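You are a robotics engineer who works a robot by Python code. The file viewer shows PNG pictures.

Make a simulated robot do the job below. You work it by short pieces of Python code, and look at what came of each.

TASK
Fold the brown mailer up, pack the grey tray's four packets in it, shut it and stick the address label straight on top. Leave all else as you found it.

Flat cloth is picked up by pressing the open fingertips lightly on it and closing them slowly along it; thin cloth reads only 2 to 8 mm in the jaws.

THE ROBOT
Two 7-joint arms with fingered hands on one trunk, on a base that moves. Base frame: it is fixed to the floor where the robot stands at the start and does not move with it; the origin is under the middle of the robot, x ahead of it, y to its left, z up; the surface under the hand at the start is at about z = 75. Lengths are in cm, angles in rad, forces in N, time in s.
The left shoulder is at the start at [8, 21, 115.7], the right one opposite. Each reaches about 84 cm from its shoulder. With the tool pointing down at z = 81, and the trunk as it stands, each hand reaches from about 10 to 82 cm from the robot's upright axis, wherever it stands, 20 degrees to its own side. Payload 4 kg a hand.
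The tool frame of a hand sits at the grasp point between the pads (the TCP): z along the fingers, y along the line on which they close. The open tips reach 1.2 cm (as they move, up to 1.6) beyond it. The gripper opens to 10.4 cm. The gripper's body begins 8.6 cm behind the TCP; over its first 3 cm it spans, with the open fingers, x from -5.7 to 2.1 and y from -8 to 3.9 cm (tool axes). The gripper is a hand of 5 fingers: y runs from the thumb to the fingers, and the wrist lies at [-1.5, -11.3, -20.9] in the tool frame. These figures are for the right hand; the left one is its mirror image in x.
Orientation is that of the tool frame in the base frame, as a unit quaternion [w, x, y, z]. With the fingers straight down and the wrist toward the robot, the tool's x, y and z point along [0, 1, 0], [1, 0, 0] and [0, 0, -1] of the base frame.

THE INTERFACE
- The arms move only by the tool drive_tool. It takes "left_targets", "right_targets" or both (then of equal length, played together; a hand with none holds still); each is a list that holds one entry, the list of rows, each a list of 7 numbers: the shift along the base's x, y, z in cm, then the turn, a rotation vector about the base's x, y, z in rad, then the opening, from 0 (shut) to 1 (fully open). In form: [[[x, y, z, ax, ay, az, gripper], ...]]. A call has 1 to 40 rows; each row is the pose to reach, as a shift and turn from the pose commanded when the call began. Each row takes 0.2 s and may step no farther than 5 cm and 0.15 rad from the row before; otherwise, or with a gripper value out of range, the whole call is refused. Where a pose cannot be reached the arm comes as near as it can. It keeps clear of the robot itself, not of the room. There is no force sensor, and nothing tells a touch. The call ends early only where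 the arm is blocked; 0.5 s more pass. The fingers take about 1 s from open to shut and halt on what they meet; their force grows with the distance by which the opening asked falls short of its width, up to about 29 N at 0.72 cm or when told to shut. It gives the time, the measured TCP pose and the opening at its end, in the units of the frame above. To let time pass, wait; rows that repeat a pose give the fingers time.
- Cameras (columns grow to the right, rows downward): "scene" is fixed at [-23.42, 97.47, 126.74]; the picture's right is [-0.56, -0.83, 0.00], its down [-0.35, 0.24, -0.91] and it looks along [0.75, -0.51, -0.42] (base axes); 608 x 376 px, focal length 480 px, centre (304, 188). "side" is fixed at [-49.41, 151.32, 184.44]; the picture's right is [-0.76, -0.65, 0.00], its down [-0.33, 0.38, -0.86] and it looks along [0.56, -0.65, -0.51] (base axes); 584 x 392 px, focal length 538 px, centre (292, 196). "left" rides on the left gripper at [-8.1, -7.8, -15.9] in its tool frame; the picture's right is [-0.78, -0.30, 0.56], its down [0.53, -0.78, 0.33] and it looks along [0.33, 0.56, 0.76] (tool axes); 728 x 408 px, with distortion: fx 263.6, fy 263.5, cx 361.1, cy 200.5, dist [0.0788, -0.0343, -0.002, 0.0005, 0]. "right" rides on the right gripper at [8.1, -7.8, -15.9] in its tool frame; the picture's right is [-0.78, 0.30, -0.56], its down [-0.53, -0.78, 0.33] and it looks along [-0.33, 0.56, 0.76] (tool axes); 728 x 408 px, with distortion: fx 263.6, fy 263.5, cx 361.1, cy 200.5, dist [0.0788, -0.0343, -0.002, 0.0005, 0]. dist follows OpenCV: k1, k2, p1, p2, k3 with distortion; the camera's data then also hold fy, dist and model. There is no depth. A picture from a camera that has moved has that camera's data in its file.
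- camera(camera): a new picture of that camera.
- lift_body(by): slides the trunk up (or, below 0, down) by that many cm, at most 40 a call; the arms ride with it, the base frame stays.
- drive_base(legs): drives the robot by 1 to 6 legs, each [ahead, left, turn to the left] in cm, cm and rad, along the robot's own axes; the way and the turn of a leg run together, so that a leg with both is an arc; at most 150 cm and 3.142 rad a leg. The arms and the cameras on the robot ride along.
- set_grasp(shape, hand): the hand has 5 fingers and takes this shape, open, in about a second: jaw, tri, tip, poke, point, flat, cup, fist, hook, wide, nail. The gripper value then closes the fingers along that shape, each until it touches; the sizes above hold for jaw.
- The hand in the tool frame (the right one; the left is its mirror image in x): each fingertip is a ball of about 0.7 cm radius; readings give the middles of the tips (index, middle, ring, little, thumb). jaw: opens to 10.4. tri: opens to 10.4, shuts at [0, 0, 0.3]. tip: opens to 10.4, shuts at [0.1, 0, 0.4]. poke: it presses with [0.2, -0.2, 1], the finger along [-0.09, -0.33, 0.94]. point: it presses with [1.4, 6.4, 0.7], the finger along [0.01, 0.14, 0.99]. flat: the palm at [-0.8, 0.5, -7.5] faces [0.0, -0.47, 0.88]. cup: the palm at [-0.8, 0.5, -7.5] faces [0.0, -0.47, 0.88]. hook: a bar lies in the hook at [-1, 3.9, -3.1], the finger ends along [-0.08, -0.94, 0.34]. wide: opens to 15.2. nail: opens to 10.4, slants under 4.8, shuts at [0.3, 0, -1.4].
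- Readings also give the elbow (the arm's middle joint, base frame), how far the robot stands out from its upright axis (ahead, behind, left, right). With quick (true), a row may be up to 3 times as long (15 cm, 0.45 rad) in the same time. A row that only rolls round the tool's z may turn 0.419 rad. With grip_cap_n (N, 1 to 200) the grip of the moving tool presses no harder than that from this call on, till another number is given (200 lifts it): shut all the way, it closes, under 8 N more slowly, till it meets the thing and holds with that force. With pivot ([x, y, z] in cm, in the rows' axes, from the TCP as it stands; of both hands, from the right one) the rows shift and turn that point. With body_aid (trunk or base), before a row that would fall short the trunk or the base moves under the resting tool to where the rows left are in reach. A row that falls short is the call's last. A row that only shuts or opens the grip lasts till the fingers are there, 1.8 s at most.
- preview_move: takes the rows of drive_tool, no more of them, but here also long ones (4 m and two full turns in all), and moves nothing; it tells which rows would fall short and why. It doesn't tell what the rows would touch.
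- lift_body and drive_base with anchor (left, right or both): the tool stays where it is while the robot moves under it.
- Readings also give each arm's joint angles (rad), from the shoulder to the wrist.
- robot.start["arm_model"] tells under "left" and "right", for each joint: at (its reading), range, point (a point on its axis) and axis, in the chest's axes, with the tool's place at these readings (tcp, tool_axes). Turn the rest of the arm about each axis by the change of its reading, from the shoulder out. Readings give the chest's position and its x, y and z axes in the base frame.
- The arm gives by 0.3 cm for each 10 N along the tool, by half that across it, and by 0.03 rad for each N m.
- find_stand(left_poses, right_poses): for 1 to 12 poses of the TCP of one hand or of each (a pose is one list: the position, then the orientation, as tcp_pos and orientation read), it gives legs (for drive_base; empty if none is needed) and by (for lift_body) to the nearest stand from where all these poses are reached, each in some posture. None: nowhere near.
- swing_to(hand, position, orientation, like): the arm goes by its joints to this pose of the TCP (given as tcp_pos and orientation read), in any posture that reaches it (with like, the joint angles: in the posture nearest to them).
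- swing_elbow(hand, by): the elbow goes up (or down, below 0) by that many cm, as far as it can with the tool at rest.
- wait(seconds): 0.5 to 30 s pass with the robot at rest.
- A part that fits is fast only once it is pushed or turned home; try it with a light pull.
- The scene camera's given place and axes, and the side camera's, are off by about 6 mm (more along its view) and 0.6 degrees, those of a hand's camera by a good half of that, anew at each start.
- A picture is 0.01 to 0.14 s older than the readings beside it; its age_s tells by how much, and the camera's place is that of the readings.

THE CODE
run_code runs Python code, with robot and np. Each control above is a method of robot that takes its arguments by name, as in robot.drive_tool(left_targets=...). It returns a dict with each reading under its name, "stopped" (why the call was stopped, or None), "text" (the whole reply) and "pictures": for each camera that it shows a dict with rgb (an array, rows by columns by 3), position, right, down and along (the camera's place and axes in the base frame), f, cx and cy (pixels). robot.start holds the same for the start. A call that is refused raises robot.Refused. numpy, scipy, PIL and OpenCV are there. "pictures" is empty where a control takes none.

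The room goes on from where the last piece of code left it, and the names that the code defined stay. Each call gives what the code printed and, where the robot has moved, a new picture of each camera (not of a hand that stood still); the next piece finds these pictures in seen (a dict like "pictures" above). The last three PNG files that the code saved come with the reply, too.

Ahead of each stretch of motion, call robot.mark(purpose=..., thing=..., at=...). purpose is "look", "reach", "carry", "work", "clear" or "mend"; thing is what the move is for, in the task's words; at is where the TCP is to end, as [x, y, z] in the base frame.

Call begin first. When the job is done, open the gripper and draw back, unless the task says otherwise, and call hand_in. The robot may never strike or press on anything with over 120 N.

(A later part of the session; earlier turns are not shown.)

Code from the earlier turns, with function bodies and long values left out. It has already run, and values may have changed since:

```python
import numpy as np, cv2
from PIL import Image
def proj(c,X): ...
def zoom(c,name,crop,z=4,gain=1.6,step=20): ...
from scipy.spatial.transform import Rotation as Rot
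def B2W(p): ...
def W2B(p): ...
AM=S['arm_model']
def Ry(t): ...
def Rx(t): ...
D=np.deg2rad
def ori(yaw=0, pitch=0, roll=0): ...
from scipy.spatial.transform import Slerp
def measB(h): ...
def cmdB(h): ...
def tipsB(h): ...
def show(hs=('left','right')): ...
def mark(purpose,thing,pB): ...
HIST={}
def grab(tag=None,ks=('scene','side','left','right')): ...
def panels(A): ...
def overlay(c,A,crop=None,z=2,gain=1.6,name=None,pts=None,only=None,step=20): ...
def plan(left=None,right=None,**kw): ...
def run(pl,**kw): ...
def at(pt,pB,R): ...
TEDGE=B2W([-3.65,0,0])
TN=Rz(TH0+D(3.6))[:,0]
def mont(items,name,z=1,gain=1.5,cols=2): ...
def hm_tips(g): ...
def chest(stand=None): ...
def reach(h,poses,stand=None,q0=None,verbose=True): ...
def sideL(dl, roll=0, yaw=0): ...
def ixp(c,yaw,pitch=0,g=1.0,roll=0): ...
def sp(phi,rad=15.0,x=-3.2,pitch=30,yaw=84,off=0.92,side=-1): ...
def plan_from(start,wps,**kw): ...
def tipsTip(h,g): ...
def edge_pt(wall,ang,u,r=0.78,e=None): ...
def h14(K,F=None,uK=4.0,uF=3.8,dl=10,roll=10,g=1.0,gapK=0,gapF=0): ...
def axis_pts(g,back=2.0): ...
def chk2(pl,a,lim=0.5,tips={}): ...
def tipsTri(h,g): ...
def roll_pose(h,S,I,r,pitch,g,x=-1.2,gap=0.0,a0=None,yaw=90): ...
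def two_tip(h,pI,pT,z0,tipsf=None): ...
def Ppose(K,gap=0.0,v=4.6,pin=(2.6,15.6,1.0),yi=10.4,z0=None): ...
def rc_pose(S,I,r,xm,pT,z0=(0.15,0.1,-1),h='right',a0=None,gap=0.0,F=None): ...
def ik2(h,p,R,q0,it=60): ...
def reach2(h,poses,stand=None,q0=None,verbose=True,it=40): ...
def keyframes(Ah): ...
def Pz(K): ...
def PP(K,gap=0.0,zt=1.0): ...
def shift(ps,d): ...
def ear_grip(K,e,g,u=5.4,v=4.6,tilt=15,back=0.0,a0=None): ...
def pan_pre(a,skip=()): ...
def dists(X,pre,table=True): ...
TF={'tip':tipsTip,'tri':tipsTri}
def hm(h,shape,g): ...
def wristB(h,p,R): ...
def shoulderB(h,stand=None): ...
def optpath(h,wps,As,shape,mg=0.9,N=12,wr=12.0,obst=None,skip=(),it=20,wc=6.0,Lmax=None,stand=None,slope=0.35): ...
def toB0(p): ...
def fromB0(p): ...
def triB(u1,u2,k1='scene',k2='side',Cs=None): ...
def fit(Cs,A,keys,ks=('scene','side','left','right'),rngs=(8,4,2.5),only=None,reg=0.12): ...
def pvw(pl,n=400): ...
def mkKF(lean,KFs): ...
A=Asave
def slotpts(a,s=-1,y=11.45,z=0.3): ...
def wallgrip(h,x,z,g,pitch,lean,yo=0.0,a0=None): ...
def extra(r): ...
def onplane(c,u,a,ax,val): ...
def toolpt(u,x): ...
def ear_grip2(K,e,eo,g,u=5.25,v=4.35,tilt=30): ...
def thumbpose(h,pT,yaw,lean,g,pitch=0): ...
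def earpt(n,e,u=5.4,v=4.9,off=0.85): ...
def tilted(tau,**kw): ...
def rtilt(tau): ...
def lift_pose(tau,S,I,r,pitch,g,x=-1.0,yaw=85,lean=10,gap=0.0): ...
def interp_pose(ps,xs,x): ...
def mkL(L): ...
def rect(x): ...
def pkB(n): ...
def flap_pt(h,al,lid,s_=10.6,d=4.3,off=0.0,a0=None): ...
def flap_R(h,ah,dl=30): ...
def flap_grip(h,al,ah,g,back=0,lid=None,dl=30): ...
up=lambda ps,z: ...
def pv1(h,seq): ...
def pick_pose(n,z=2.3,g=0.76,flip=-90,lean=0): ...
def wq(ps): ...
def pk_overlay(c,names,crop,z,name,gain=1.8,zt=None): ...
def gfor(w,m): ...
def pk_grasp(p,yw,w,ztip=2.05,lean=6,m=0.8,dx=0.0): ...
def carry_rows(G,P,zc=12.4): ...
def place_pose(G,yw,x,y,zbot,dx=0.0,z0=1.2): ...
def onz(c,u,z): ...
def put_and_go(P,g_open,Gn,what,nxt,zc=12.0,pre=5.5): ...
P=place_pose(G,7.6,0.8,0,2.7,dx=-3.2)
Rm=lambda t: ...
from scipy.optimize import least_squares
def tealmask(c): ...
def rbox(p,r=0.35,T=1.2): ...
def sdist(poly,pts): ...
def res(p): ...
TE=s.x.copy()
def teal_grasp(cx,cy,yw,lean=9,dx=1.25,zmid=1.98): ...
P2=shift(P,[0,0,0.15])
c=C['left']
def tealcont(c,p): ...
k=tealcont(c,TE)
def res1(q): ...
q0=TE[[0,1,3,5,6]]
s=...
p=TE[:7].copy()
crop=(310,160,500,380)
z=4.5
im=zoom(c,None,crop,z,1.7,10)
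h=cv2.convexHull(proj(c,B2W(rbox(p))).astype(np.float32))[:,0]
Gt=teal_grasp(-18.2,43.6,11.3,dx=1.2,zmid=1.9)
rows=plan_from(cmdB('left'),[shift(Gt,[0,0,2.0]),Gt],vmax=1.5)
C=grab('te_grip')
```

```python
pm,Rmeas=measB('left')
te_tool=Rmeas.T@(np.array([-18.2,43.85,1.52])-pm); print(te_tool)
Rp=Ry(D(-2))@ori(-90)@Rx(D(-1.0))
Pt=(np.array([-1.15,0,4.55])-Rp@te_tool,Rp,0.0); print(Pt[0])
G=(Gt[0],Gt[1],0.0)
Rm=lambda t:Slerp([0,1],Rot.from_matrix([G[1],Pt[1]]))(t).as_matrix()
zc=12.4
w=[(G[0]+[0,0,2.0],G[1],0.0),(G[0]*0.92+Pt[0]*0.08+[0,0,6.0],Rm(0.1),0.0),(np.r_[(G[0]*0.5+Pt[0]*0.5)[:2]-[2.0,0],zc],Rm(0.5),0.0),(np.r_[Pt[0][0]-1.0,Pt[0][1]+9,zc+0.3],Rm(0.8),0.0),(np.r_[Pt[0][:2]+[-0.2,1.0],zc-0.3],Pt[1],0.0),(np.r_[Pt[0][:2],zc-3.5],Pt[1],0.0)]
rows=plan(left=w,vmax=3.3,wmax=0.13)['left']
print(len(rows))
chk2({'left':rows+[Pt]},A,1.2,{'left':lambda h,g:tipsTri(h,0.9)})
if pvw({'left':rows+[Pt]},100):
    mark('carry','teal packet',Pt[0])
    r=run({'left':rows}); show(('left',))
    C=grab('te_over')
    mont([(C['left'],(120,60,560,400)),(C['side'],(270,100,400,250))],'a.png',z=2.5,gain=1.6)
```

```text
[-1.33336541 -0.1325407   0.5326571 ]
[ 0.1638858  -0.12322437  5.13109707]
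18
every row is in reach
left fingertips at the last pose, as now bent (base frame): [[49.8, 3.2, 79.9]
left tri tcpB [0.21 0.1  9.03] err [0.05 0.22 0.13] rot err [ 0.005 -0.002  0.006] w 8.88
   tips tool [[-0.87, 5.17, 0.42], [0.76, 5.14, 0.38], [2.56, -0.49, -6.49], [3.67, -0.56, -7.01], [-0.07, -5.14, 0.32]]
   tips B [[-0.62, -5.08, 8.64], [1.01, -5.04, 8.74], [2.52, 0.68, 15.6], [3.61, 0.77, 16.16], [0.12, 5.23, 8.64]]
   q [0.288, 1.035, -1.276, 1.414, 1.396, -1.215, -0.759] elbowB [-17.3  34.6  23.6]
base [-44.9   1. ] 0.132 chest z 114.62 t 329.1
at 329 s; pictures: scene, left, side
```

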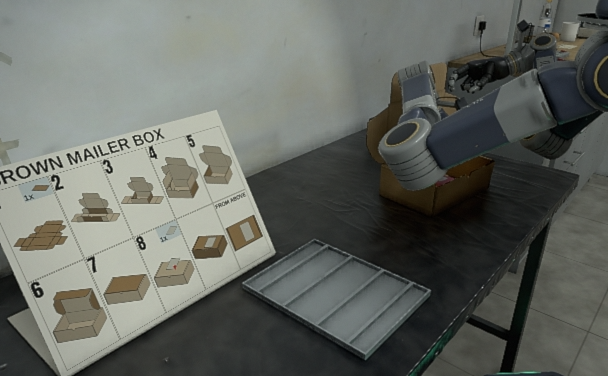

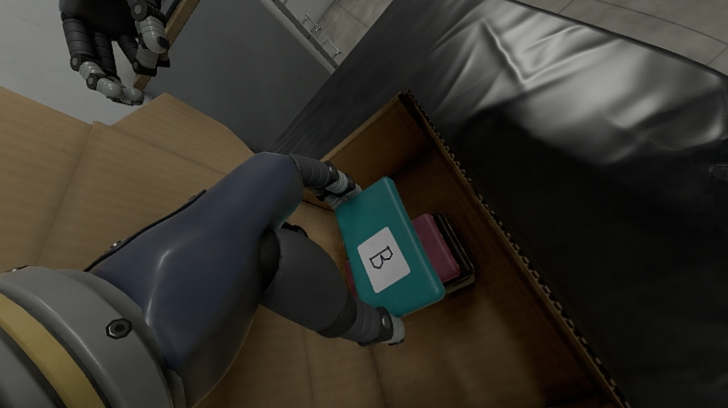

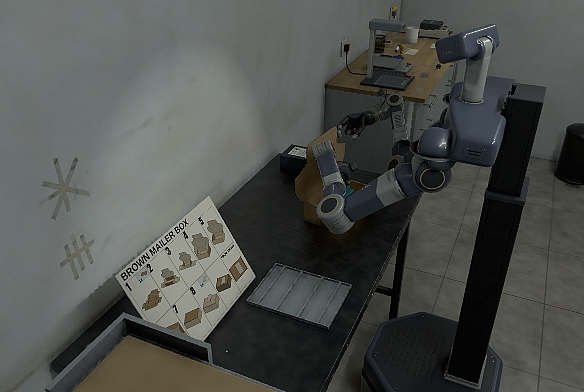

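```python
for n,(p,M) in panels(A).items():
    if n in('lid','flL','flR','tuck','F','K'): print(n,np.round(p,1).tolist())
print(list(panels(A)))
```

```text
F [[-7.5, -11.9, 0.2], [-7.8, -11.9, 7.9], [-7.8, -1.0, 7.9], [-7.7, -0.8, 7.2], [-7.7, 0.0, 6.9], [-7.7, 0.8, 7.2], [-7.8, 1.0, 7.9], [-7.8, 11.9, 7.9], [-7.5, 11.9, 0.2]]
K [[7.6, -11.9, 0.2], [7.6, -11.9, 8.2], [7.6, 11.9, 8.2], [7.6, 11.9, 0.2]]
lid [[7.6, -11.1, 8.2], [7.9, -11.1, 23.0], [7.9, 11.1, 23.0], [7.6, 11.1, 8.2]]
tuck [[7.9, -10.6, 23.0], [8.0, -10.6, 28.4], [8.0, -10.1, 29.6], [8.0, -9.0, 30.1], [8.0, 9.0, 30.1], [8.0, 10.1, 29.6], [8.0, 10.6, 28.4], [7.9, 10.6, 23.0]]
flL [[7.6, 11.1, 8.3], [7.6, 12.6, 8.6], [7.6, 14.1, 9.5], [7.7, 15.5, 10.9], [7.7, 16.8, 12.6], [7.7, 18.0, 14.6], [7.8, 18.0, 20.0], [7.9, 11.1, 22.4]]
flR [[7.6, -11.1, 8.3], [7.6, -12.6, 8.6], [7.5, -14.1, 9.5], [7.5, -15.5, 10.9], [7.5, -16.8, 12.6], [7.5, -18.0, 14.6], [7.6, -18.0, 20.0], [7.9, -11.1, 22.4]]
['floor', 'F', 'K', 'lid', 'tuck', 'eFL', 'eKL', 'flL', 'SL', 'rL', 'IL', 'eFR', 'eKR', 'flR', 'SR', 'rR', 'IR']
at 329 s; pictures: none, as the robot has not moved
```

```python
print(TF.keys(), TEDGE, TN, W2B(np.r_[TEDGE[:2],75]) if len(TEDGE)>=2 else None)
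Pt2=shift(Pt,[0,0.0,-0.03])
FLp,_=flap_grip('left',0,0,0.45,back=4.5)
print(FLp[0])
up=(np.r_[Pt[0][:2]+[-0.3,0],8.0],Pt[1],1.0)
up2=(np.r_[Pt[0][:2]+[-0.8,1.5],12.0],Pt[1],0.85)
mid=interp_pose([up2,FLp],[0,1],0.65); mid=(np.array([1.0,18.5,18.5]),mid[1],0.45)
pth=optpath('left',[up2,mid,FLp],[A],'tri',mg=1.5,N=12,Lmax=58)
rowsF=plan_from((Pt2[0],Pt2[1],1.0),[up,up2]+pth,vmax=3.8,wmax=0.135)
print(len(rowsF))
chk2({'left':rowsF},A,1.2,{'left':tipsTri})
seq=plan_from(cmdB('left'),[Pt2],vmax=2.0)+rowsF
pvw({'left':seq},300)
o=reach2('left',seq[::2]+[seq[-1]])
```

```text
dict_keys(['tip', 'tri']) [25.23068021  4.62394736 75.        ] [0.96219898 0.27234744 0.        ] [-24.80599942  -0.4472422    0.        ]
[ 7.95480779 19.64352448 21.19808095]
path len 26.5, worst shortfall 0.04
17
every row is in reach
left fingertips at the last pose, as now bent (base frame): [[60.2, 29.0, 96.9], [60.1, 29.8, 95.4], [53.6, 35.8, 97.4], [53.4, 36.8, 96.6], [49.9, 28.1, 96.3]]
l [ 0.2 -0.1  7. ] err 0.00 q [ 0.29  1.02 -1.31  1.37  1.41 -1.17 -0.8 ] margin 0.84@6 elbow [-18.  35.  23.]
l [-0.  -0.1  6.9] err 0.00 q [ 0.29  1.01 -1.32  1.38  1.41 -1.17 -0.8 ] margin 0.84@6 elbow [-18.  35.  23.]
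l [-0.6  2.5 12.2] err 0.00 q [ 0.41  1.11 -1.32  1.5   1.51 -1.2  -0.7 ] margin 0.80@6 elbow [-18.  38.  26.]
l [-0.6  6.4 14.1] err 0.00 q [ 0.6   1.05 -1.29  1.58  1.57 -1.19 -0.6 ] margin 0.82@6 elbow [-22.  42.  24.]
l [-0.4 10.3 15.7] err 0.00 q [ 0.77  0.99 -1.26  1.63  1.62 -1.18 -0.5 ] margin 0.82@6 elbow [-26.  43.  23.]
l [ 0.1 13.9 17.3] err 0.00 q [ 0.9   0.92 -1.21  1.65  1.64 -1.19 -0.37] margin 0.81@6 elbow [-29.  44.  21.]
l [ 1.  17.1 18.9] err 0.00 q [ 0.99  0.85 -1.14  1.65  1.63 -1.21 -0.21] margin 0.80@6 elbow [-32.  44.  19.]
l [ 2.5 19.5 20.2] err 0.00 q [ 1.02  0.8  -1.06  1.63  1.6  -1.2  -0.02] margin 0.80@6 elbow [-33.  43.  18.]
l [ 5.2 20.2 21. ] err 0.00 q [ 0.97  0.79 -0.99  1.58  1.55 -1.16  0.21] margin 0.84@6 elbow [-32.  42.  18.]
l [ 8.  19.6 21.2] err 0.00 q [ 0.89  0.79 -0.95  1.52  1.5  -1.12  0.4 ] margin 0.89@6 elbow [-31.  41.  18.]
l [ 8.  19.6 21.2] err 0.00 q [ 0.88  0.78 -0.94  1.52  1.49 -1.12  0.4 ] margin 0.88@6 elbow [-30.  41.  17.]
at 329 s; pictures: scene, side
```

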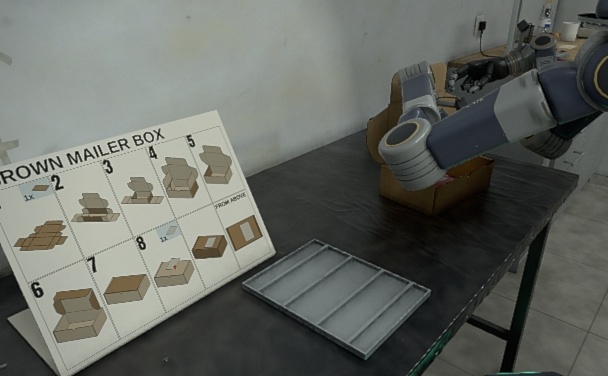

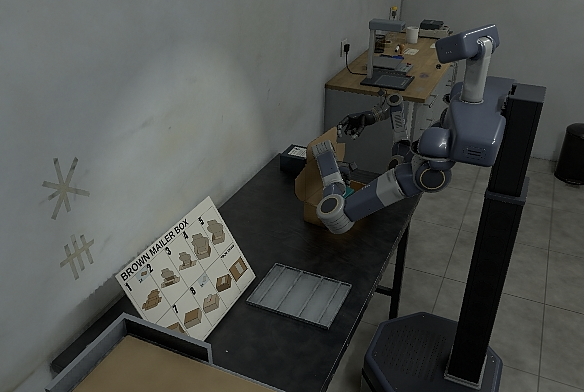

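```python
rows=plan_from(cmdB('left'),[Pt2],vmax=2.0); rows.append((Pt2[0],Pt2[1],1.0))
mark('carry','teal packet',Pt2[0]); run({'left':rows}); show(('left',))
HIST['te_put']=grab(None,('left',))
mark('reach','left lid flap of the mailer',FLp[0]); run({'left':rowsF}); show()
C=grab('preflap')
a=overlay(C['left'],A,z=1.4,gain=1.6); b=overlay(C['right'],A,z=1.4,gain=1.6)
Image.fromarray(np.vstack([a,b])).save('a.png')
a=overlay(C['scene'],A,(340,40,540,230),z=4,gain=1.5); b=overlay(C['side'],A,(270,110,390,237),z=6,gain=1.5)
Image.fromarray(np.hstack([a[:760],b[:760]])).save('b.png')
```

```text
left tri tcpB [0.19 0.09 5.21] err [0.03 0.21 0.11] rot err [ 0.005 -0.002  0.006] w 10.38
   tips tool [[-0.88, 5.88, 0.27], [0.81, 5.91, 0.34], [2.5, -0.65, -5.76], [3.63, -0.94, -6.25], [-0.08, -6.0, 0.18]]
   tips B [[-0.65, -5.8, 4.98], [1.04, -5.82, 4.98], [2.47, 0.83, 11.05], [3.58, 1.13, 11.58], [0.08, 6.09, 4.95]]
   q [0.293, 0.962, -1.304, 1.367, 1.36, -1.164, -0.827] elbowB [-18.5  34.9  22. ]
base [-44.9   1. ] 0.132 chest z 114.62 t 330.9
left tri tcpB [ 7.82 19.78 21.32] err [-0.13  0.13  0.12] rot err [0.003 0.004 0.   ] w 4.55
   tips tool [[-0.82, 2.93, 0.45], [0.89, 2.94, 0.39], [2.5, -0.62, -5.54], [3.6, -0.8, -6.17], [0.02, -3.14, 0.31]]
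   tips B [[10.75, 18.98, 21.79], [10.76, 19.89, 20.34], [7.2, 25.82, 21.94], [7.02, 26.92, 21.31], [4.68, 19.52, 21.16]]
   q [0.911, 0.801, -0.984, 1.534, 1.515, -1.103, 0.407] elbowB [-30.7  41.8  18.2]
right tri tcpB [  8.82 -20.65  21.83] err [-0.03 -0.26  0.06] rot err [-0.002 -0.    -0.002] w 4.7
   tips tool [[0.78, 3.01, 0.36], [-0.96, 3.05, 0.36], [-2.51, -0.73, -5.49], [-3.62, -0.76, -6.22], [-0.06, -3.11, 0.25]]
   tips B [[11.83, -19.94, 22.31], [11.86, -20.81, 20.8], [8.09, -26.66, 22.41], [8.06, -27.84, 21.81], [5.71, -20.46, 21.67]]
   q [0.171, 0.667, 0.771, 1.616, 0.785, -1.965, 0.063] elbowB [-16.7 -18.1  15.1]
base [-44.9   1. ] 0.132 chest z 114.79 t 335.4
at 335 s; pictures: scene, left, side, a.png, b.png
```

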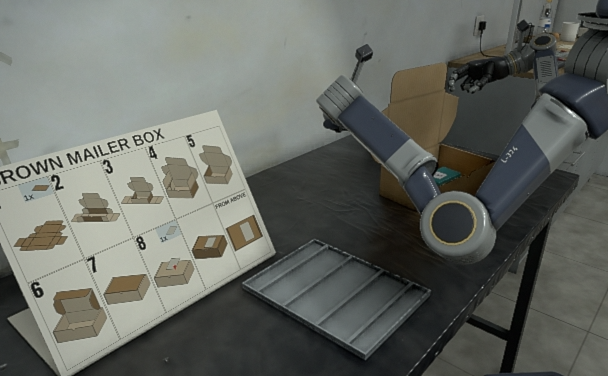

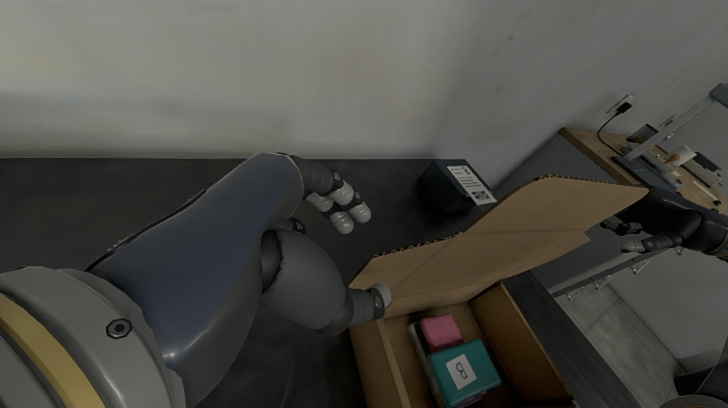

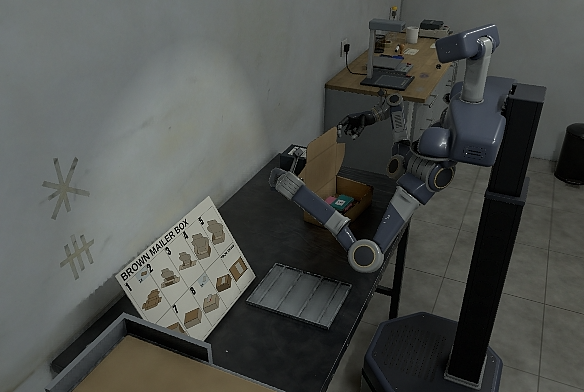

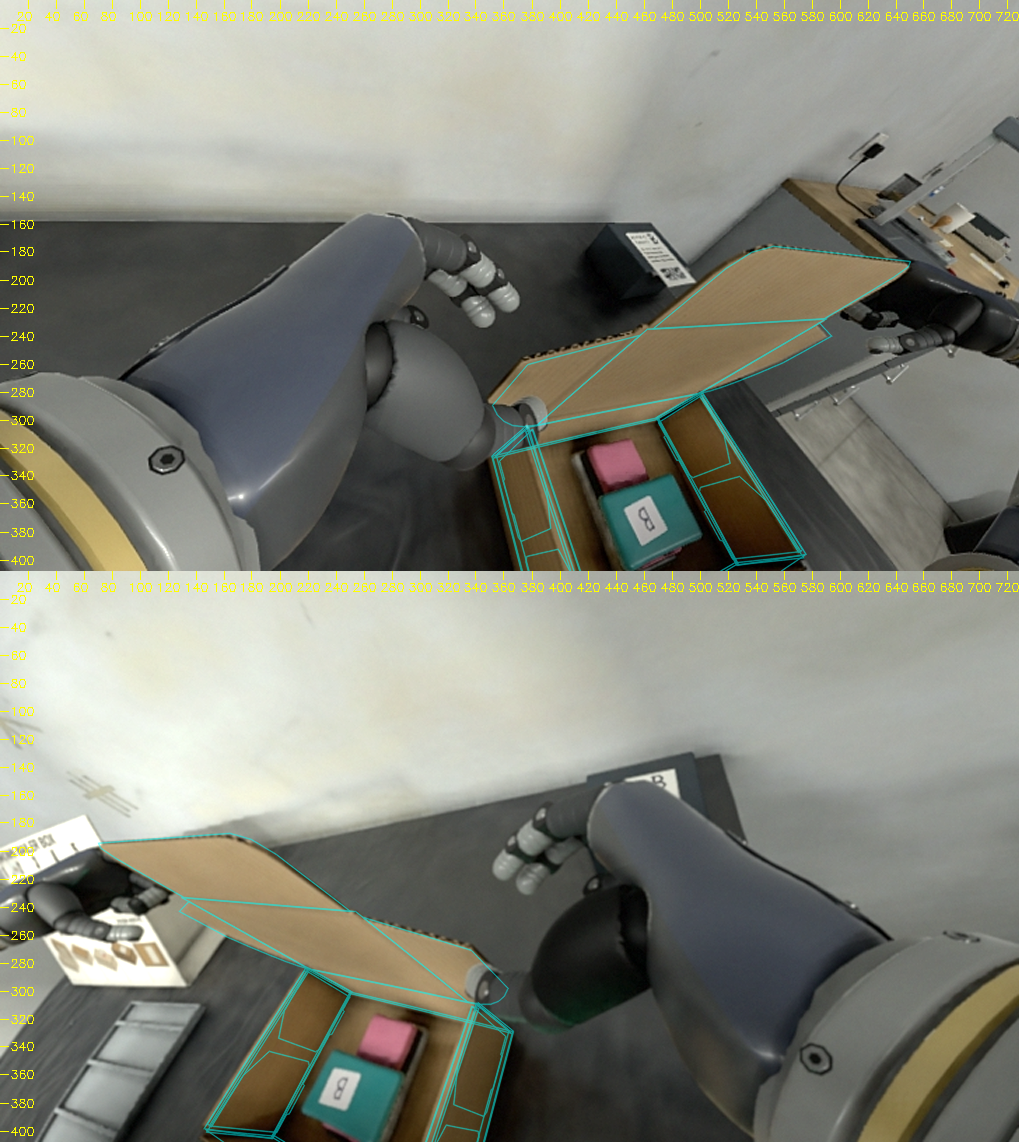

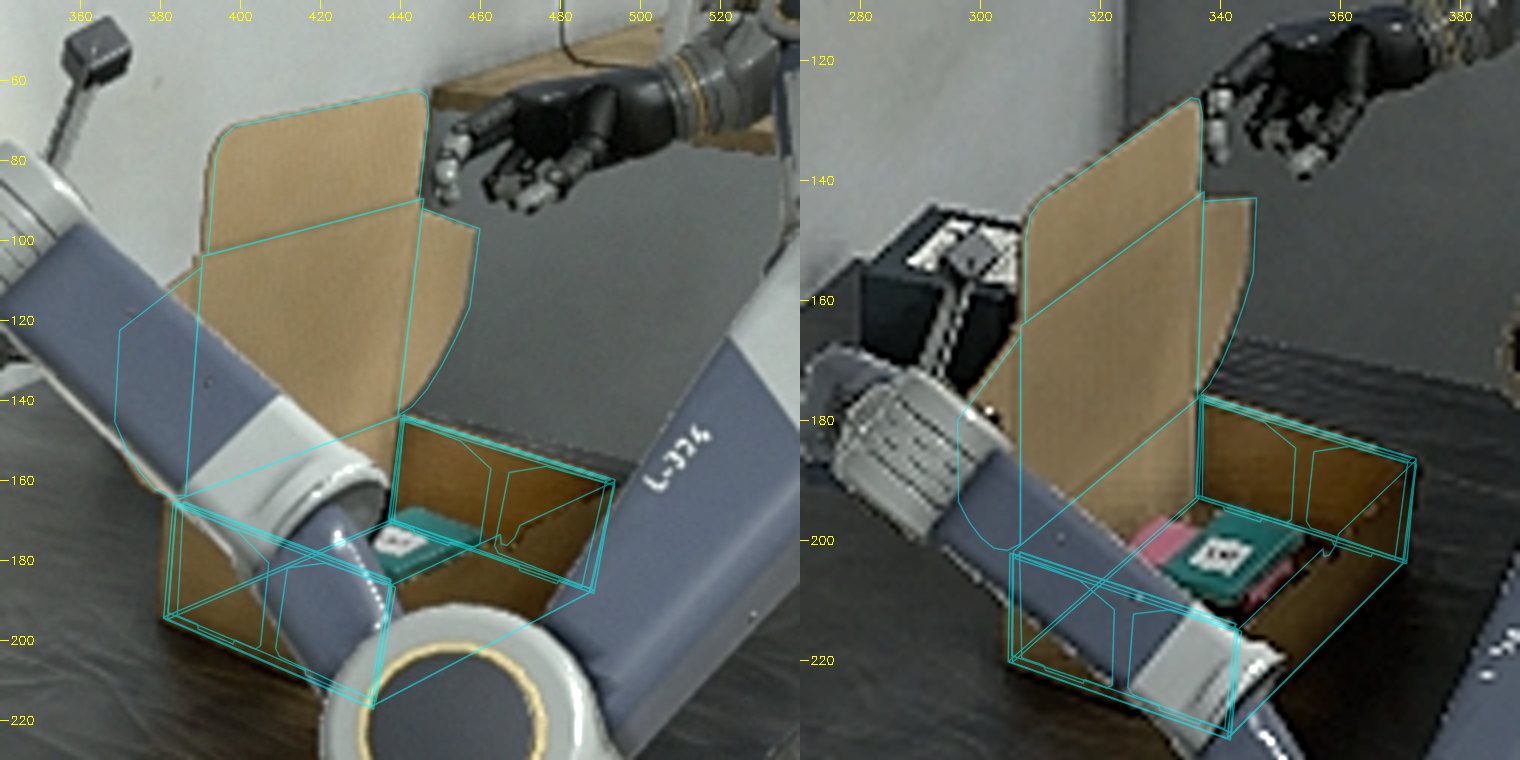

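```python
A1=fit(C,A,['dx','dy','yaw','lid','flL','flR','tuck'],rngs=(4,2.5),only=['lid','flL','flR','tuck','K','SL','SR','rL','rR','floor'])
print(AM['right']['range'],AM['left']['range'])
HS=('left','right')
def flap_push(h,al,ah,g,lid,d=4.3,s_=10.6,dl=30,a0=None,off=0.0):
    # the mid-point of index and middle rides at (s_,d); the nearer tip touches the outer face
    n='flL' if h=='left' else 'flR'
    c,a_=flap_pt(h,al,lid,s_,d,0,a0); M=panels(a_)[n][1]; nrm=-M[:3,2]
    R=flap_R(h,ah,dl); T_=np.array(tipsTri(h,g))[:2]; mid=T_.mean(0)
    lead=min((R@(t-mid))@nrm for t in T_)
    return (at(mid,c+nrm*(0.85-lead+off),R),R,g),a_
def flap_seq(a0,th=-3):
    out={h:[] for h in HS}; As=[]
    for al in np.linspace(0,55,9)[1:]:
        lid=a0['lid']+(th-a0['lid'])*min(1,al/20)
        for h in HS:
            c,a_=flap_pt(h,al,lid,a0=a0); R=flap_R(h,al); out[h].append((at([0,0,0.4],c,R),R,0.0))
        As.append(dict(a0,lid=lid,flL=al,flR=al))
    return out,As
S1,As1=flap_seq(A)
S2={h:[] for h in HS}; As2=[]
for t in np.linspace(0,1,9)[1:]:
    g=min(0.55,t*1.3*0.55+0.0); al=55+45*t; ah=55-30*t; d=4.3-0.7*t
    for h in HS: S2[h].append(flap_push(h,al,ah,g,-3,d)[0])
    As2.append(dict(A,lid=-3,flL=al,flR=al))
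S3={h:[] for h in HS}; As3=[]
for th in np.linspace(-3,54,11)[1:]:
    al=100-5*min(1,max(0,(th-20)/30))
    for h in HS: S3[h].append(flap_push(h,al,25,0.55,th,3.6)[0])
    As3.append(dict(A,lid=th,flL=al,flR=al))
full={h:S1[h]+S2[h]+S3[h] for h in HS}
chk2(full,As1+As2+As3,0.6,{'left':tipsTri,'right':tipsTri})
ap=plan(left=[flap_grip('left',0,0,0.45)[0]],right=[flap_grip('right',0,0,0.45)[0]],vmax=2.5)
pvw({h:ap[h]+full[h] for h in HS},400)
for h in HS: o=reach2(h,(ap[h]+full[h])[::3])
```

```text
{'dx': 0.31, 'dy': 0.35, 'yaw': -0.63, 'lid': 0.0, 'flL': 1.07, 'flR': -0.07, 'tuck': 1.47} {'scene': (176, 0.36), 'side': (176, 0.36), 'left': (128, 0.55), 'right': (116, 0.48)}
[[-1.8675, 1.8675], [-1.15192, 2.16421], [-2.56563, 2.56563], [0.03491, 2.56563], [-2.86234, 2.86234], [-2.00713, 2.00713], [-3.00197, 3.00197]] [[-1.8675, 1.8675], [-1.15192, 2.16421], [-2.56563, 2.56563], [0.03491, 2.56563], [-2.86234, 2.86234], [-2.00713, 2.00713], [-3.00197, 3.00197]]
0  L[7.6, 15.7, 19.0] ixT-flL:-0.2 thT-flL:-0.1 mdT-flL:-0.1 thM-flL:0.1 thP-flL:0.4 ixM-flL:0.5 mdM-flL:0.6 R[7.6, -15.7, 19.0] ixT-flR:-0.2 thT-flR:-0.1 mdT-flR:-0.1 thM-flR:0.1 thP-flR:0.4 ixM-flR:0.5 mdM-flR:0.6
1  L[7.2, 15.6, 19.0] ixT-flL:-0.2 thT-flL:-0.1 mdT-flL:-0.1 thM-flL:0.1 thP-flL:0.4 ixM-flL:0.5 mdM-flL:0.6 R[7.2, -15.6, 19.0] ixT-flR:-0.2 thT-flR:-0.1 mdT-flR:-0.1 thM-flR:0.1 thP-flR:0.4 ixM-flR:0.5 mdM-flR:0.6
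2  L[6.8, 15.4, 19.0] ixT-flL:-0.2 thT-flL:-0.2 mdT-flL:-0.1 thM-flL:0.1 thP-flL:0.4 ixM-flL:0.5 mdM-flL:0.6 R[6.8, -15.4, 19.0] ixT-flR:-0.2 thT-flR:-0.2 mdT-flR:-0.1 thM-flR:0.1 thP-flR:0.4 ixM-flR:0.5 mdM-flR:0.6
3  L[6.3, 15.2, 19.1] ixT-flL:-0.2 thT-flL:-0.1 mdT-flL:-0.1 thM-flL:0.1 thP-flL:0.4 ixM-flL:0.5 mdM-flL:0.6 R[6.3, -15.2, 19.1] ixT-flR:-0.2 thT-flR:-0.1 mdT-flR:-0.1 thM-flR:0.1 thP-flR:0.4 ixM-flR:0.5 mdM-flR:0.6
4  L[5.8, 14.9, 19.1] ixT-flL:-0.2 thT-flL:-0.1 mdT-flL:-0.1 thM-flL:0.1 thP-flL:0.4 ixM-flL:0.5 mdM-flL:0.6 R[5.8, -14.9, 19.1] ixT-flR:-0.2 thT-flR:-0.1 mdT-flR:-0.1 thM-flR:0.1 thP-flR:0.4 ixM-flR:0.5 mdM-flR:0.6
5  L[5.4, 14.6, 19.1] ixT-flL:-0.2 thT-flL:-0.1 mdT-flL:-0.1 thM-flL:0.1 thP-flL:0.4 ixM-flL:0.5 mdM-flL:0.6 R[5.4, -14.6, 19.1] ixT-flR:-0.2 thT-flR:-0.1 mdT-flR:-0.1 thM-flR:0.1 thP-flR:0.4 ixM-flR:0.5 mdM-flR:0.6
6  L[5.0, 14.2, 19.1] ixT-flL:-0.2 thT-flL:-0.1 mdT-flL:-0.1 thM-flL:0.1 thP-flL:0.4 ixM-flL:0.5 mdM-flL:0.6 R[5.0, -14.2, 19.1] ixT-flR:-0.2 thT-flR:-0.1 mdT-flR:-0.1 thM-flR:0.1 thP-flR:0.4 ixM-flR:0.5 mdM-flR:0.6
7  L[4.6, 13.8, 19.1] ixT-flL:-0.2 thT-flL:-0.1 mdT-flL:-0.1 thM-flL:0.1 thP-flL:0.4 ixM-flL:0.5 mdM-flL:0.6 R[4.6, -13.8, 19.1] ixT-flR:-0.2 thT-flR:-0.1 mdT-flR:-0.1 thM-flR:0.1 thP-flR:0.4 ixM-flR:0.5 mdM-flR:0.6
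8  L[4.2, 13.3, 19.2] ixT-flL:-0.0 mdT-flL:0.2 thT-flL:0.5 thM-flL:0.6 thP-flL:0.6 R[4.2, -13.3, 19.2] ixT-flR:-0.0 mdT-flR:0.2 thT-flR:0.5 thM-flR:0.6 thP-flR:0.6
9  L[3.7, 12.7, 19.2] ixT-flL:-0.0 mdT-flL:0.3 R[3.7, -12.7, 19.2] ixT-flR:-0.0 mdT-flR:0.3
10  L[3.2, 12.2, 19.2] ixT-flL:0.0 mdT-flL:0.4 R[3.2, -12.2, 19.2] ixT-flR:0.0 mdT-flR:0.4
11  L[2.6, 11.7, 19.2] ixT-flL:-0.0 mdT-flL:0.5 R[2.6, -11.7, 19.2] ixT-flR:-0.0 mdT-flR:0.5
12  L[2.1, 11.2, 19.2] ixT-flL:-0.0 R[2.1, -11.2, 19.2] ixT-flR:-0.0
13  L[1.6, 10.8, 19.2] ixT-flL:-0.0 R[1.6, -10.8, 19.2] ixT-flR:-0.0
14  L[1.4, 10.6, 19.2] ixT-flL:0.0 R[1.4, -10.6, 19.2] ixT-flR:0.0
15  L[1.3, 10.5, 19.2] ixT-flL:0.0 R[1.3, -10.5, 19.2] ixT-flR:0.0
16  L[0.3, 10.5, 18.8] ixT-flL:-0.0 R[0.3, -10.5, 18.8] ixT-flR:-0.0
17  L[-0.8, 10.5, 18.3] ixT-flL:-0.0 R[-0.8, -10.5, 18.3] ixT-flR:-0.0
18  L[-1.7, 10.5, 17.8] ixT-flL:0.0 R[-1.7, -10.5, 17.8] ixT-flR:0.0
19  L[-2.6, 10.5, 17.1] ixT-flL:-0.0 R[-2.6, -10.5, 17.1] ixT-flR:-0.0
20  L[-3.5, 10.6, 16.4] ixT-flL:-0.0 R[-3.5, -10.6, 16.4] ixT-flR:-0.0
21  L[-4.2, 10.7, 15.6] ixT-flL:0.0 R[-4.2, -10.7, 15.6] ixT-flR:0.0
22  L[-4.9, 10.7, 14.7] ixT-flL:-0.0 R[-4.9, -10.7, 14.7] ixT-flR:-0.0
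23  L[-5.4, 10.8, 13.7] ixT-flL:0.0 R[-5.4, -10.8, 13.7] ixT-flR:0.0
24  L[-5.9, 10.9, 12.7] ixT-flL:-0.0 R[-5.9, -10.9, 12.7] ixT-flR:-0.0
25  L[-6.3, 10.9, 11.7] ixT-flL:-0.0 R[-6.3, -10.9, 11.7] ixT-flR:-0.0
every row is in reach
left fingertips at the last pose, as now bent (base frame): [[45.0, 19.4, 87.4], [44.6, 20.2, 85.8], [38.2, 23.1, 87.4], [37.5, 24.0, 86.8], [39.6, 16.5, 86.7]]
right fingertips at the last pose, as now bent (base frame): [[48.0, -3.4, 87.3], [47.8, -4.2, 85.8], [42.5, -8.8, 87.4], [42.0, -9.8, 86.8], [42.0, -2.1, 86.6]]
l [ 8.  18.3 20.4] err 0.00 q [ 0.88  0.76 -0.96  1.53  1.47 -1.09  0.4 ] margin 0.91@6 elbow [-31.  40.  17.]
l [ 7.6 15.7 19. ] err 0.00 q [ 0.88  0.61 -0.99  1.67  1.22 -1.01  0.57] margin 0.89@4 elbow [-32.  38.  15.]
l [ 6.3 15.2 19.1] err 0.00 q [ 0.84  0.3  -0.95  1.97  0.57 -1.    0.97] margin 0.60@4 elbow [-37.  30.  11.]
l [ 5.  14.2 19.1] err 0.00 q [ 0.55  0.1  -0.92  2.11 -0.19 -1.04  1.49] margin 0.46@4 elbow [-39.  25.  10.]
l [ 3.7 12.7 19.2] err 0.00 q [ 0.48  0.05 -0.89  2.14 -0.24 -1.04  1.5 ] margin 0.43@4 elbow [-40.  24.  10.]
l [ 2.1 11.2 19.2] err 0.00 q [ 0.53  0.01 -0.8   2.17  0.09 -1.01  1.16] margin 0.40@4 elbow [-42.  23.  10.]
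l [ 1.3 10.5 19.2] err 0.00 q [ 0.57  0.05 -0.72  2.13  0.44 -1.07  0.88] margin 0.43@4 elbow [-41.  24.  10.]
l [-1.7 10.5 17.8] err 0.00 q [ 0.56 -0.14 -0.64  2.2   0.46 -1.06  0.72] margin 0.36@4 elbow [-45.  20.  10.]
l [-4.2 10.7 15.6] err 0.00 q [ 0.48 -0.3  -0.49  2.23  0.53 -0.99  0.55] margin 0.34@4 elbow [-49.  17.  12.]
l [-5.9 10.9 12.7] err 0.00 q [ 0.35 -0.41 -0.33  2.2   0.63 -0.89  0.41] margin 0.37@4 elbow [-52.  17.  13.]
r [  8.5 -18.8  20.8] err 0.00 q [ 0.85  0.5  -0.24  1.64  1.21 -1.57  0.28] margin 0.44@6 elbow [-25. -28.  13.]
r [  7.6 -15.7  19. ] err 0.00 q [ 0.95  0.33 -0.42  1.82  1.11 -1.4   0.37] margin 0.60@6 elbow [-29. -25.  11.]
r [  6.3 -15.2  19.1] err 0.00 q [ 0.81  0.05 -0.33  2.12  0.71 -1.21  0.63] margin 0.44@4 elbow [-35. -19.  10.]
r [  5.  -14.2  19.1] err 0.00 q [ 0.64 -0.18 -0.48  2.3   0.01 -0.98  1.14] margin 0.27@4 elbow [-41. -16.  11.]
r [  3.7 -12.7  19.2] err 0.00 q [ 0.58 -0.24 -0.49  2.33 -0.06 -0.96  1.17] margin 0.24@4 elbow [-42. -16.  11.]
r [  2.1 -11.2  19.2] err 0.00 q [ 0.53 -0.23 -0.3   2.34  0.32 -1.02  0.87] margin 0.22@4 elbow [-43. -16.  11.]
r [  1.3 -10.5  19.2] err 0.00 q [ 0.5  -0.15 -0.13  2.29  0.64 -1.17  0.63] margin 0.27@4 elbow [-40. -17.  10.]
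r [ -1.7 -10.5  17.8] err 0.00 q [ 0.43 -0.32 -0.02  2.35  0.72 -1.1   0.53] margin 0.22@4 elbow [-45. -16.  12.]
r [ -4.2 -10.7  15.6] err 0.00 q [ 0.37 -0.49  0.07  2.35  0.83 -0.99  0.39] margin 0.22@4 elbow [-49. -15.  14.]
r [ -5.9 -10.9  12.7] err 0.00 q [ 0.37 -0.61  0.1   2.3   0.96 -0.89  0.22] margin 0.27@4 elbow [-52. -14.  16.]
at 335 s; pictures: scene, side
```

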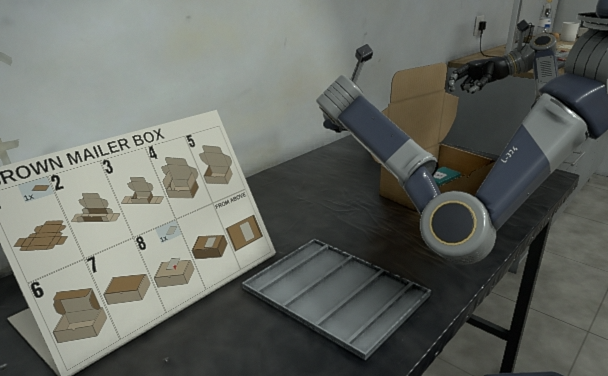

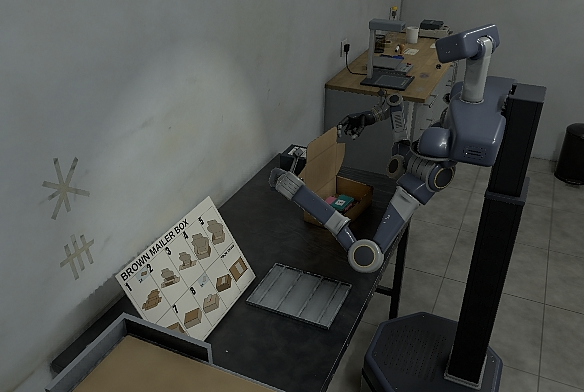

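```python
A2=fit(C,A1,['dx','dy','yaw','lid'],ks=('left','right'),rngs=(2.5,),only=['lid','flL','flR','tuck','K','SL','SR','rL','rR','floor'])
A=dict(A1); A.update({k:(A1[k]+A2[k])/2 for k in('dx','dy','yaw','lid')}); A.update(flL=0.5,flR=0.5,tuck=0.7); print(A)
gl,gr=[flap_grip(h,0.5,0,0.3)[0] for h in HS]
ap=plan(left=[gl],right=[gr],vmax=2.5)
for h,g_ in zip(HS,(gl,gr)): ap[h].append((g_[0],g_[1],0.0))
mark('reach','side flaps of the mailer lid',gl[0])
r=run(ap,grip_cap_n=12); show()
C=grab('flappinch')
a=overlay(C['left'],A,(200,100,700,408),z=2,gain=1.6); b=overlay(C['right'],A,(28,100,528,408),z=2,gain=1.6)
Image.fromarray(np.vstack([a,b])).save('a.png')
```

```text
{'dx': 0.21, 'dy': 0.39, 'yaw': -0.55, 'lid': -0.25} {'left': (127, 0.71), 'right': (117, 0.47)}
{'dx': 0.26, 'dy': 0.37, 'yaw': -0.5900000000000001, 'F': 88, 'K': 89.5, 'lid': -0.125, 'flR': 0.5, 'flL': 0.5, 'tuck': 0.7, 'eFL': 90, 'eKL': 90, 'eKR': 90, 'eFR': 90, 'SR': 90, 'IR': 180, 'SL': 90, 'IL': 180, 'tr': 0, 'dz': 0, 'tp': 0}
left tri tcpB [ 8.32 16.15 19.2 ] err [0.05 0.12 0.25] rot err [0.002 0.003 0.001] w 0.0
   tips tool [[-0.74, 0.52, 0.4], [0.89, 0.61, 0.38], [2.58, -0.84, -6.11], [3.56, -0.89, -6.65], [0.01, -0.67, 0.32]]
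   tips B [[8.84, 15.43, 19.64], [8.93, 16.27, 18.24], [7.55, 22.74, 20.03], [7.5, 23.7, 19.46], [7.65, 15.89, 19.03]]
   q [0.864, 0.756, -1.038, 1.543, 1.456, -1.019, 0.424] elbowB [-30.5  40.4  17. ]
right tri tcpB [  7.85 -15.59  18.92] err [-0.1  -0.13 -0.03] rot err [-0.     0.007  0.005] w 0.04
   tips tool [[0.8, 0.62, 0.34], [-0.88, 0.59, 0.31], [-2.52, -0.73, -6.09], [-3.46, -0.8, -6.62], [0.04, -0.68, 0.33]]
   tips B [[8.47, -14.9, 19.44], [8.43, -15.76, 18.0], [7.09, -22.12, 19.79], [7.01, -23.05, 19.24], [7.17, -15.28, 18.79]]
   q [0.049, 0.475, 0.724, 1.724, 0.866, -1.791, 0.115] elbowB [-22.2 -16.4  12.3]
base [-44.9   1. ] 0.132 chest z 114.79 t 338.5
at 338 s; pictures: scene, right, left, side, a.png
```

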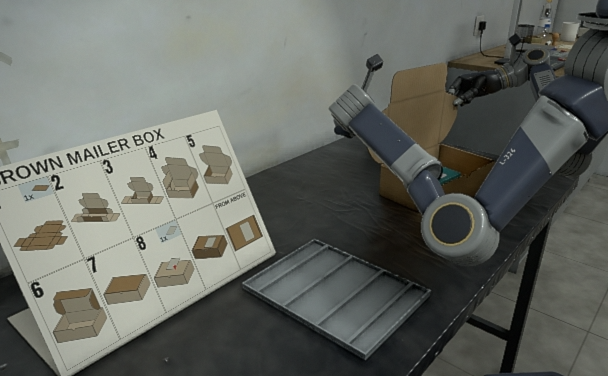

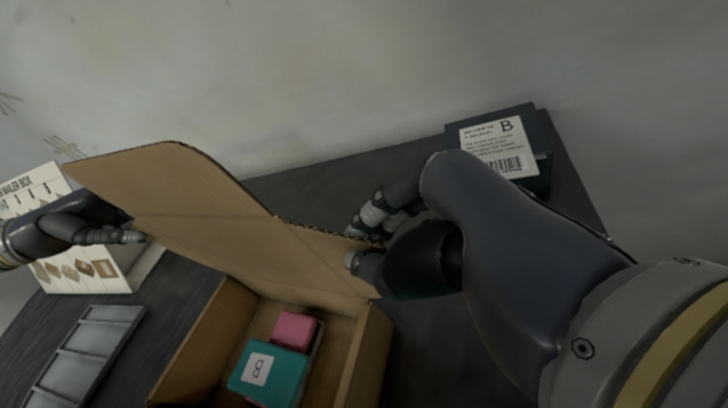

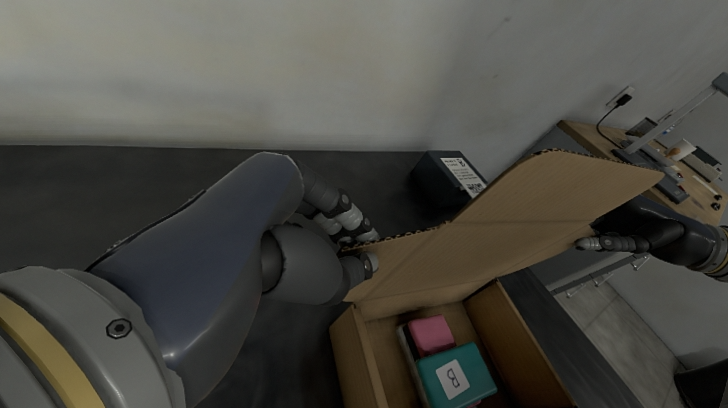

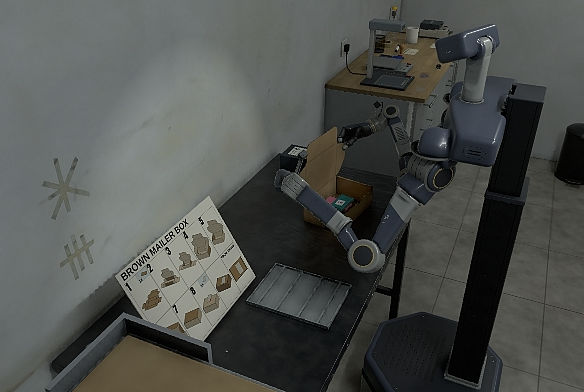

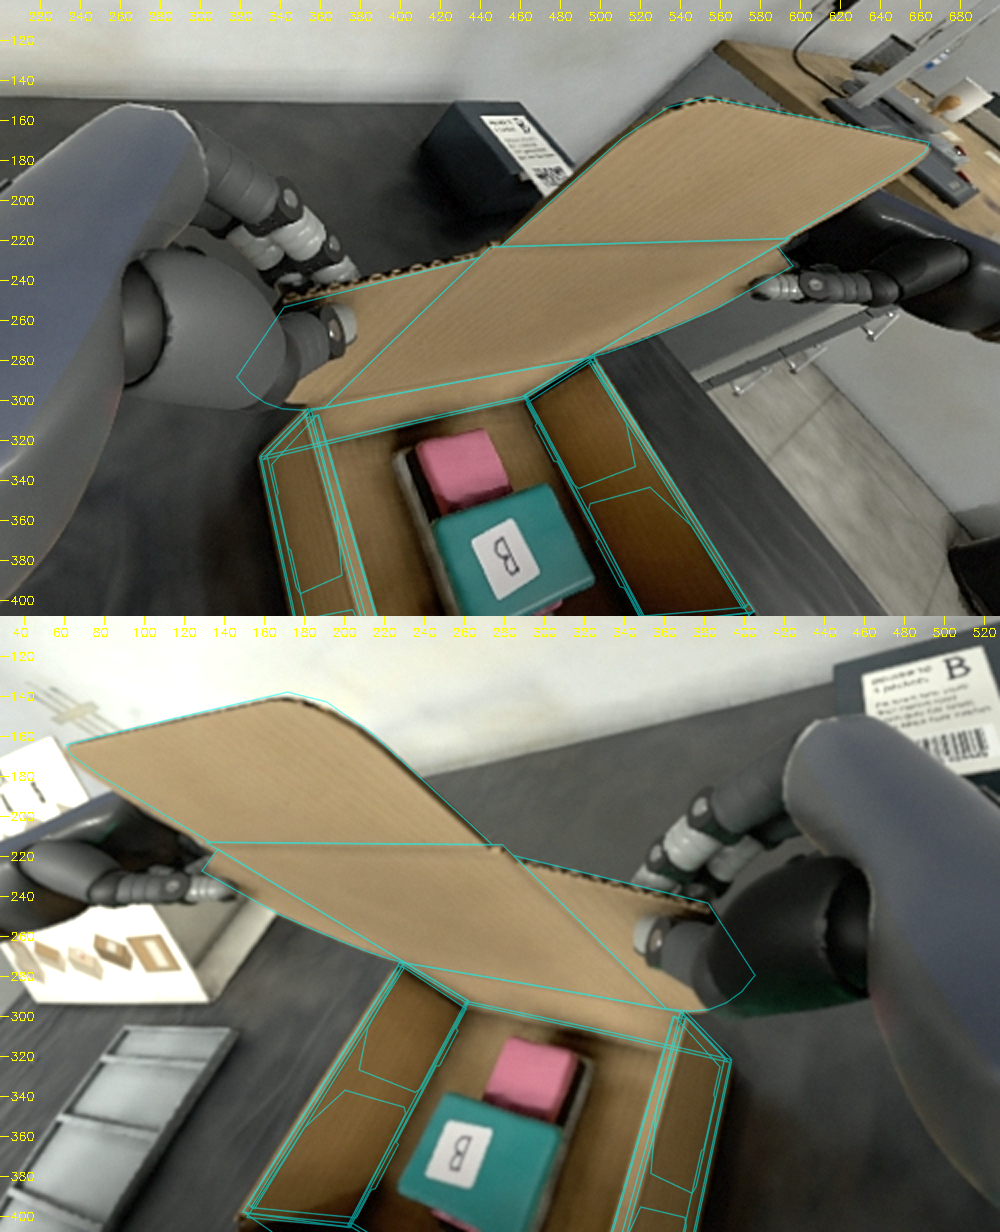

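```python
S1,As1=flap_seq(A)
pl=plan(left=S1['left'],right=S1['right'],vmax=2.0,wmax=0.11)
print(len(pl['left']))
if pvw(pl,200):
    mark('work','side flaps of the mailer lid',S1['left'][-1][0])
    r=run(pl); show()
    C=grab('flap55'); A=dict(As1[-1])
    a=overlay(C['left'],A,(200,60,728,408),z=1.9,gain=1.6); b=overlay(C['right'],A,(0,60,528,408),z=1.9,gain=1.6)
    Image.fromarray(np.vstack([a,b])).save('a.png')
    a=overlay(C['scene'],A,(340,40,540,230),z=4,gain=1.5); b=overlay(C['side'],A,(270,110,390,237),z=6,gain=1.5)
    Image.fromarray(np.hstack([a[:760],b[:760]])).save('b.png')
```

```text
10
every row is in reach
left fingertips at the last pose, as now bent (base frame): [[53.8, 23.4, 94.7], [53.0, 23.8, 93.3], [46.7, 25.5, 95.2], [45.7, 26.0, 94.5], [52.7, 22.4, 94.1]]
right fingertips 
left tri tcpB [ 5.1  14.56 19.45] err [0.09 0.47 0.31] rot err [-0.     0.003  0.011] w 0.0
   tips tool [[-0.88, 0.61, 0.4], [0.92, 0.71, 0.36], [2.55, -0.49, -6.5], [3.71, -0.42, -7.14], [-0.02, -0.63, 0.16]]
   tips B [[6.1, 14.61, 20.01], [5.39, 15.22, 18.47], [-0.83, 18.11, 20.51], [-1.72, 18.82, 19.83], [4.86, 13.96, 19.39]]
   q [0.649, 0.183, -1.162, 2.107, -0.391, -1.157, 1.766] elbowB [-37.8  27.3  10.4]
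right tri tcpB [  4.59 -13.8   19.29] err [-0.15 -0.36  0.15] rot err [-0.    -0.002 -0.008] w 0.05
   tips tool [[0.87, 0.54, 0.35], [-1.03, 0.79, 0.44], [-2.57, -0.48, -6.48], [-3.7, -0.49, -7.02], [-0.09, -0.54, 0.18]]
   tips B [[5.5, -13.83, 19.87], [4.92, -14.53, 18.18], [-1.4, -17.25, 20.3], [-2.26, -17.82, 19.59], [4.38, -13.29, 19.12]]
   q [-0.45, -0.18, 0.323, 2.316, -0.38, -1.063, 1.644] elbowB [-40.7 -22.3  10.5]
base [-44.9   1. ] 0.132 chest z 114.83 t 341.0
at 341 s; pictures: scene, right, left, side, a.png, b.png
```

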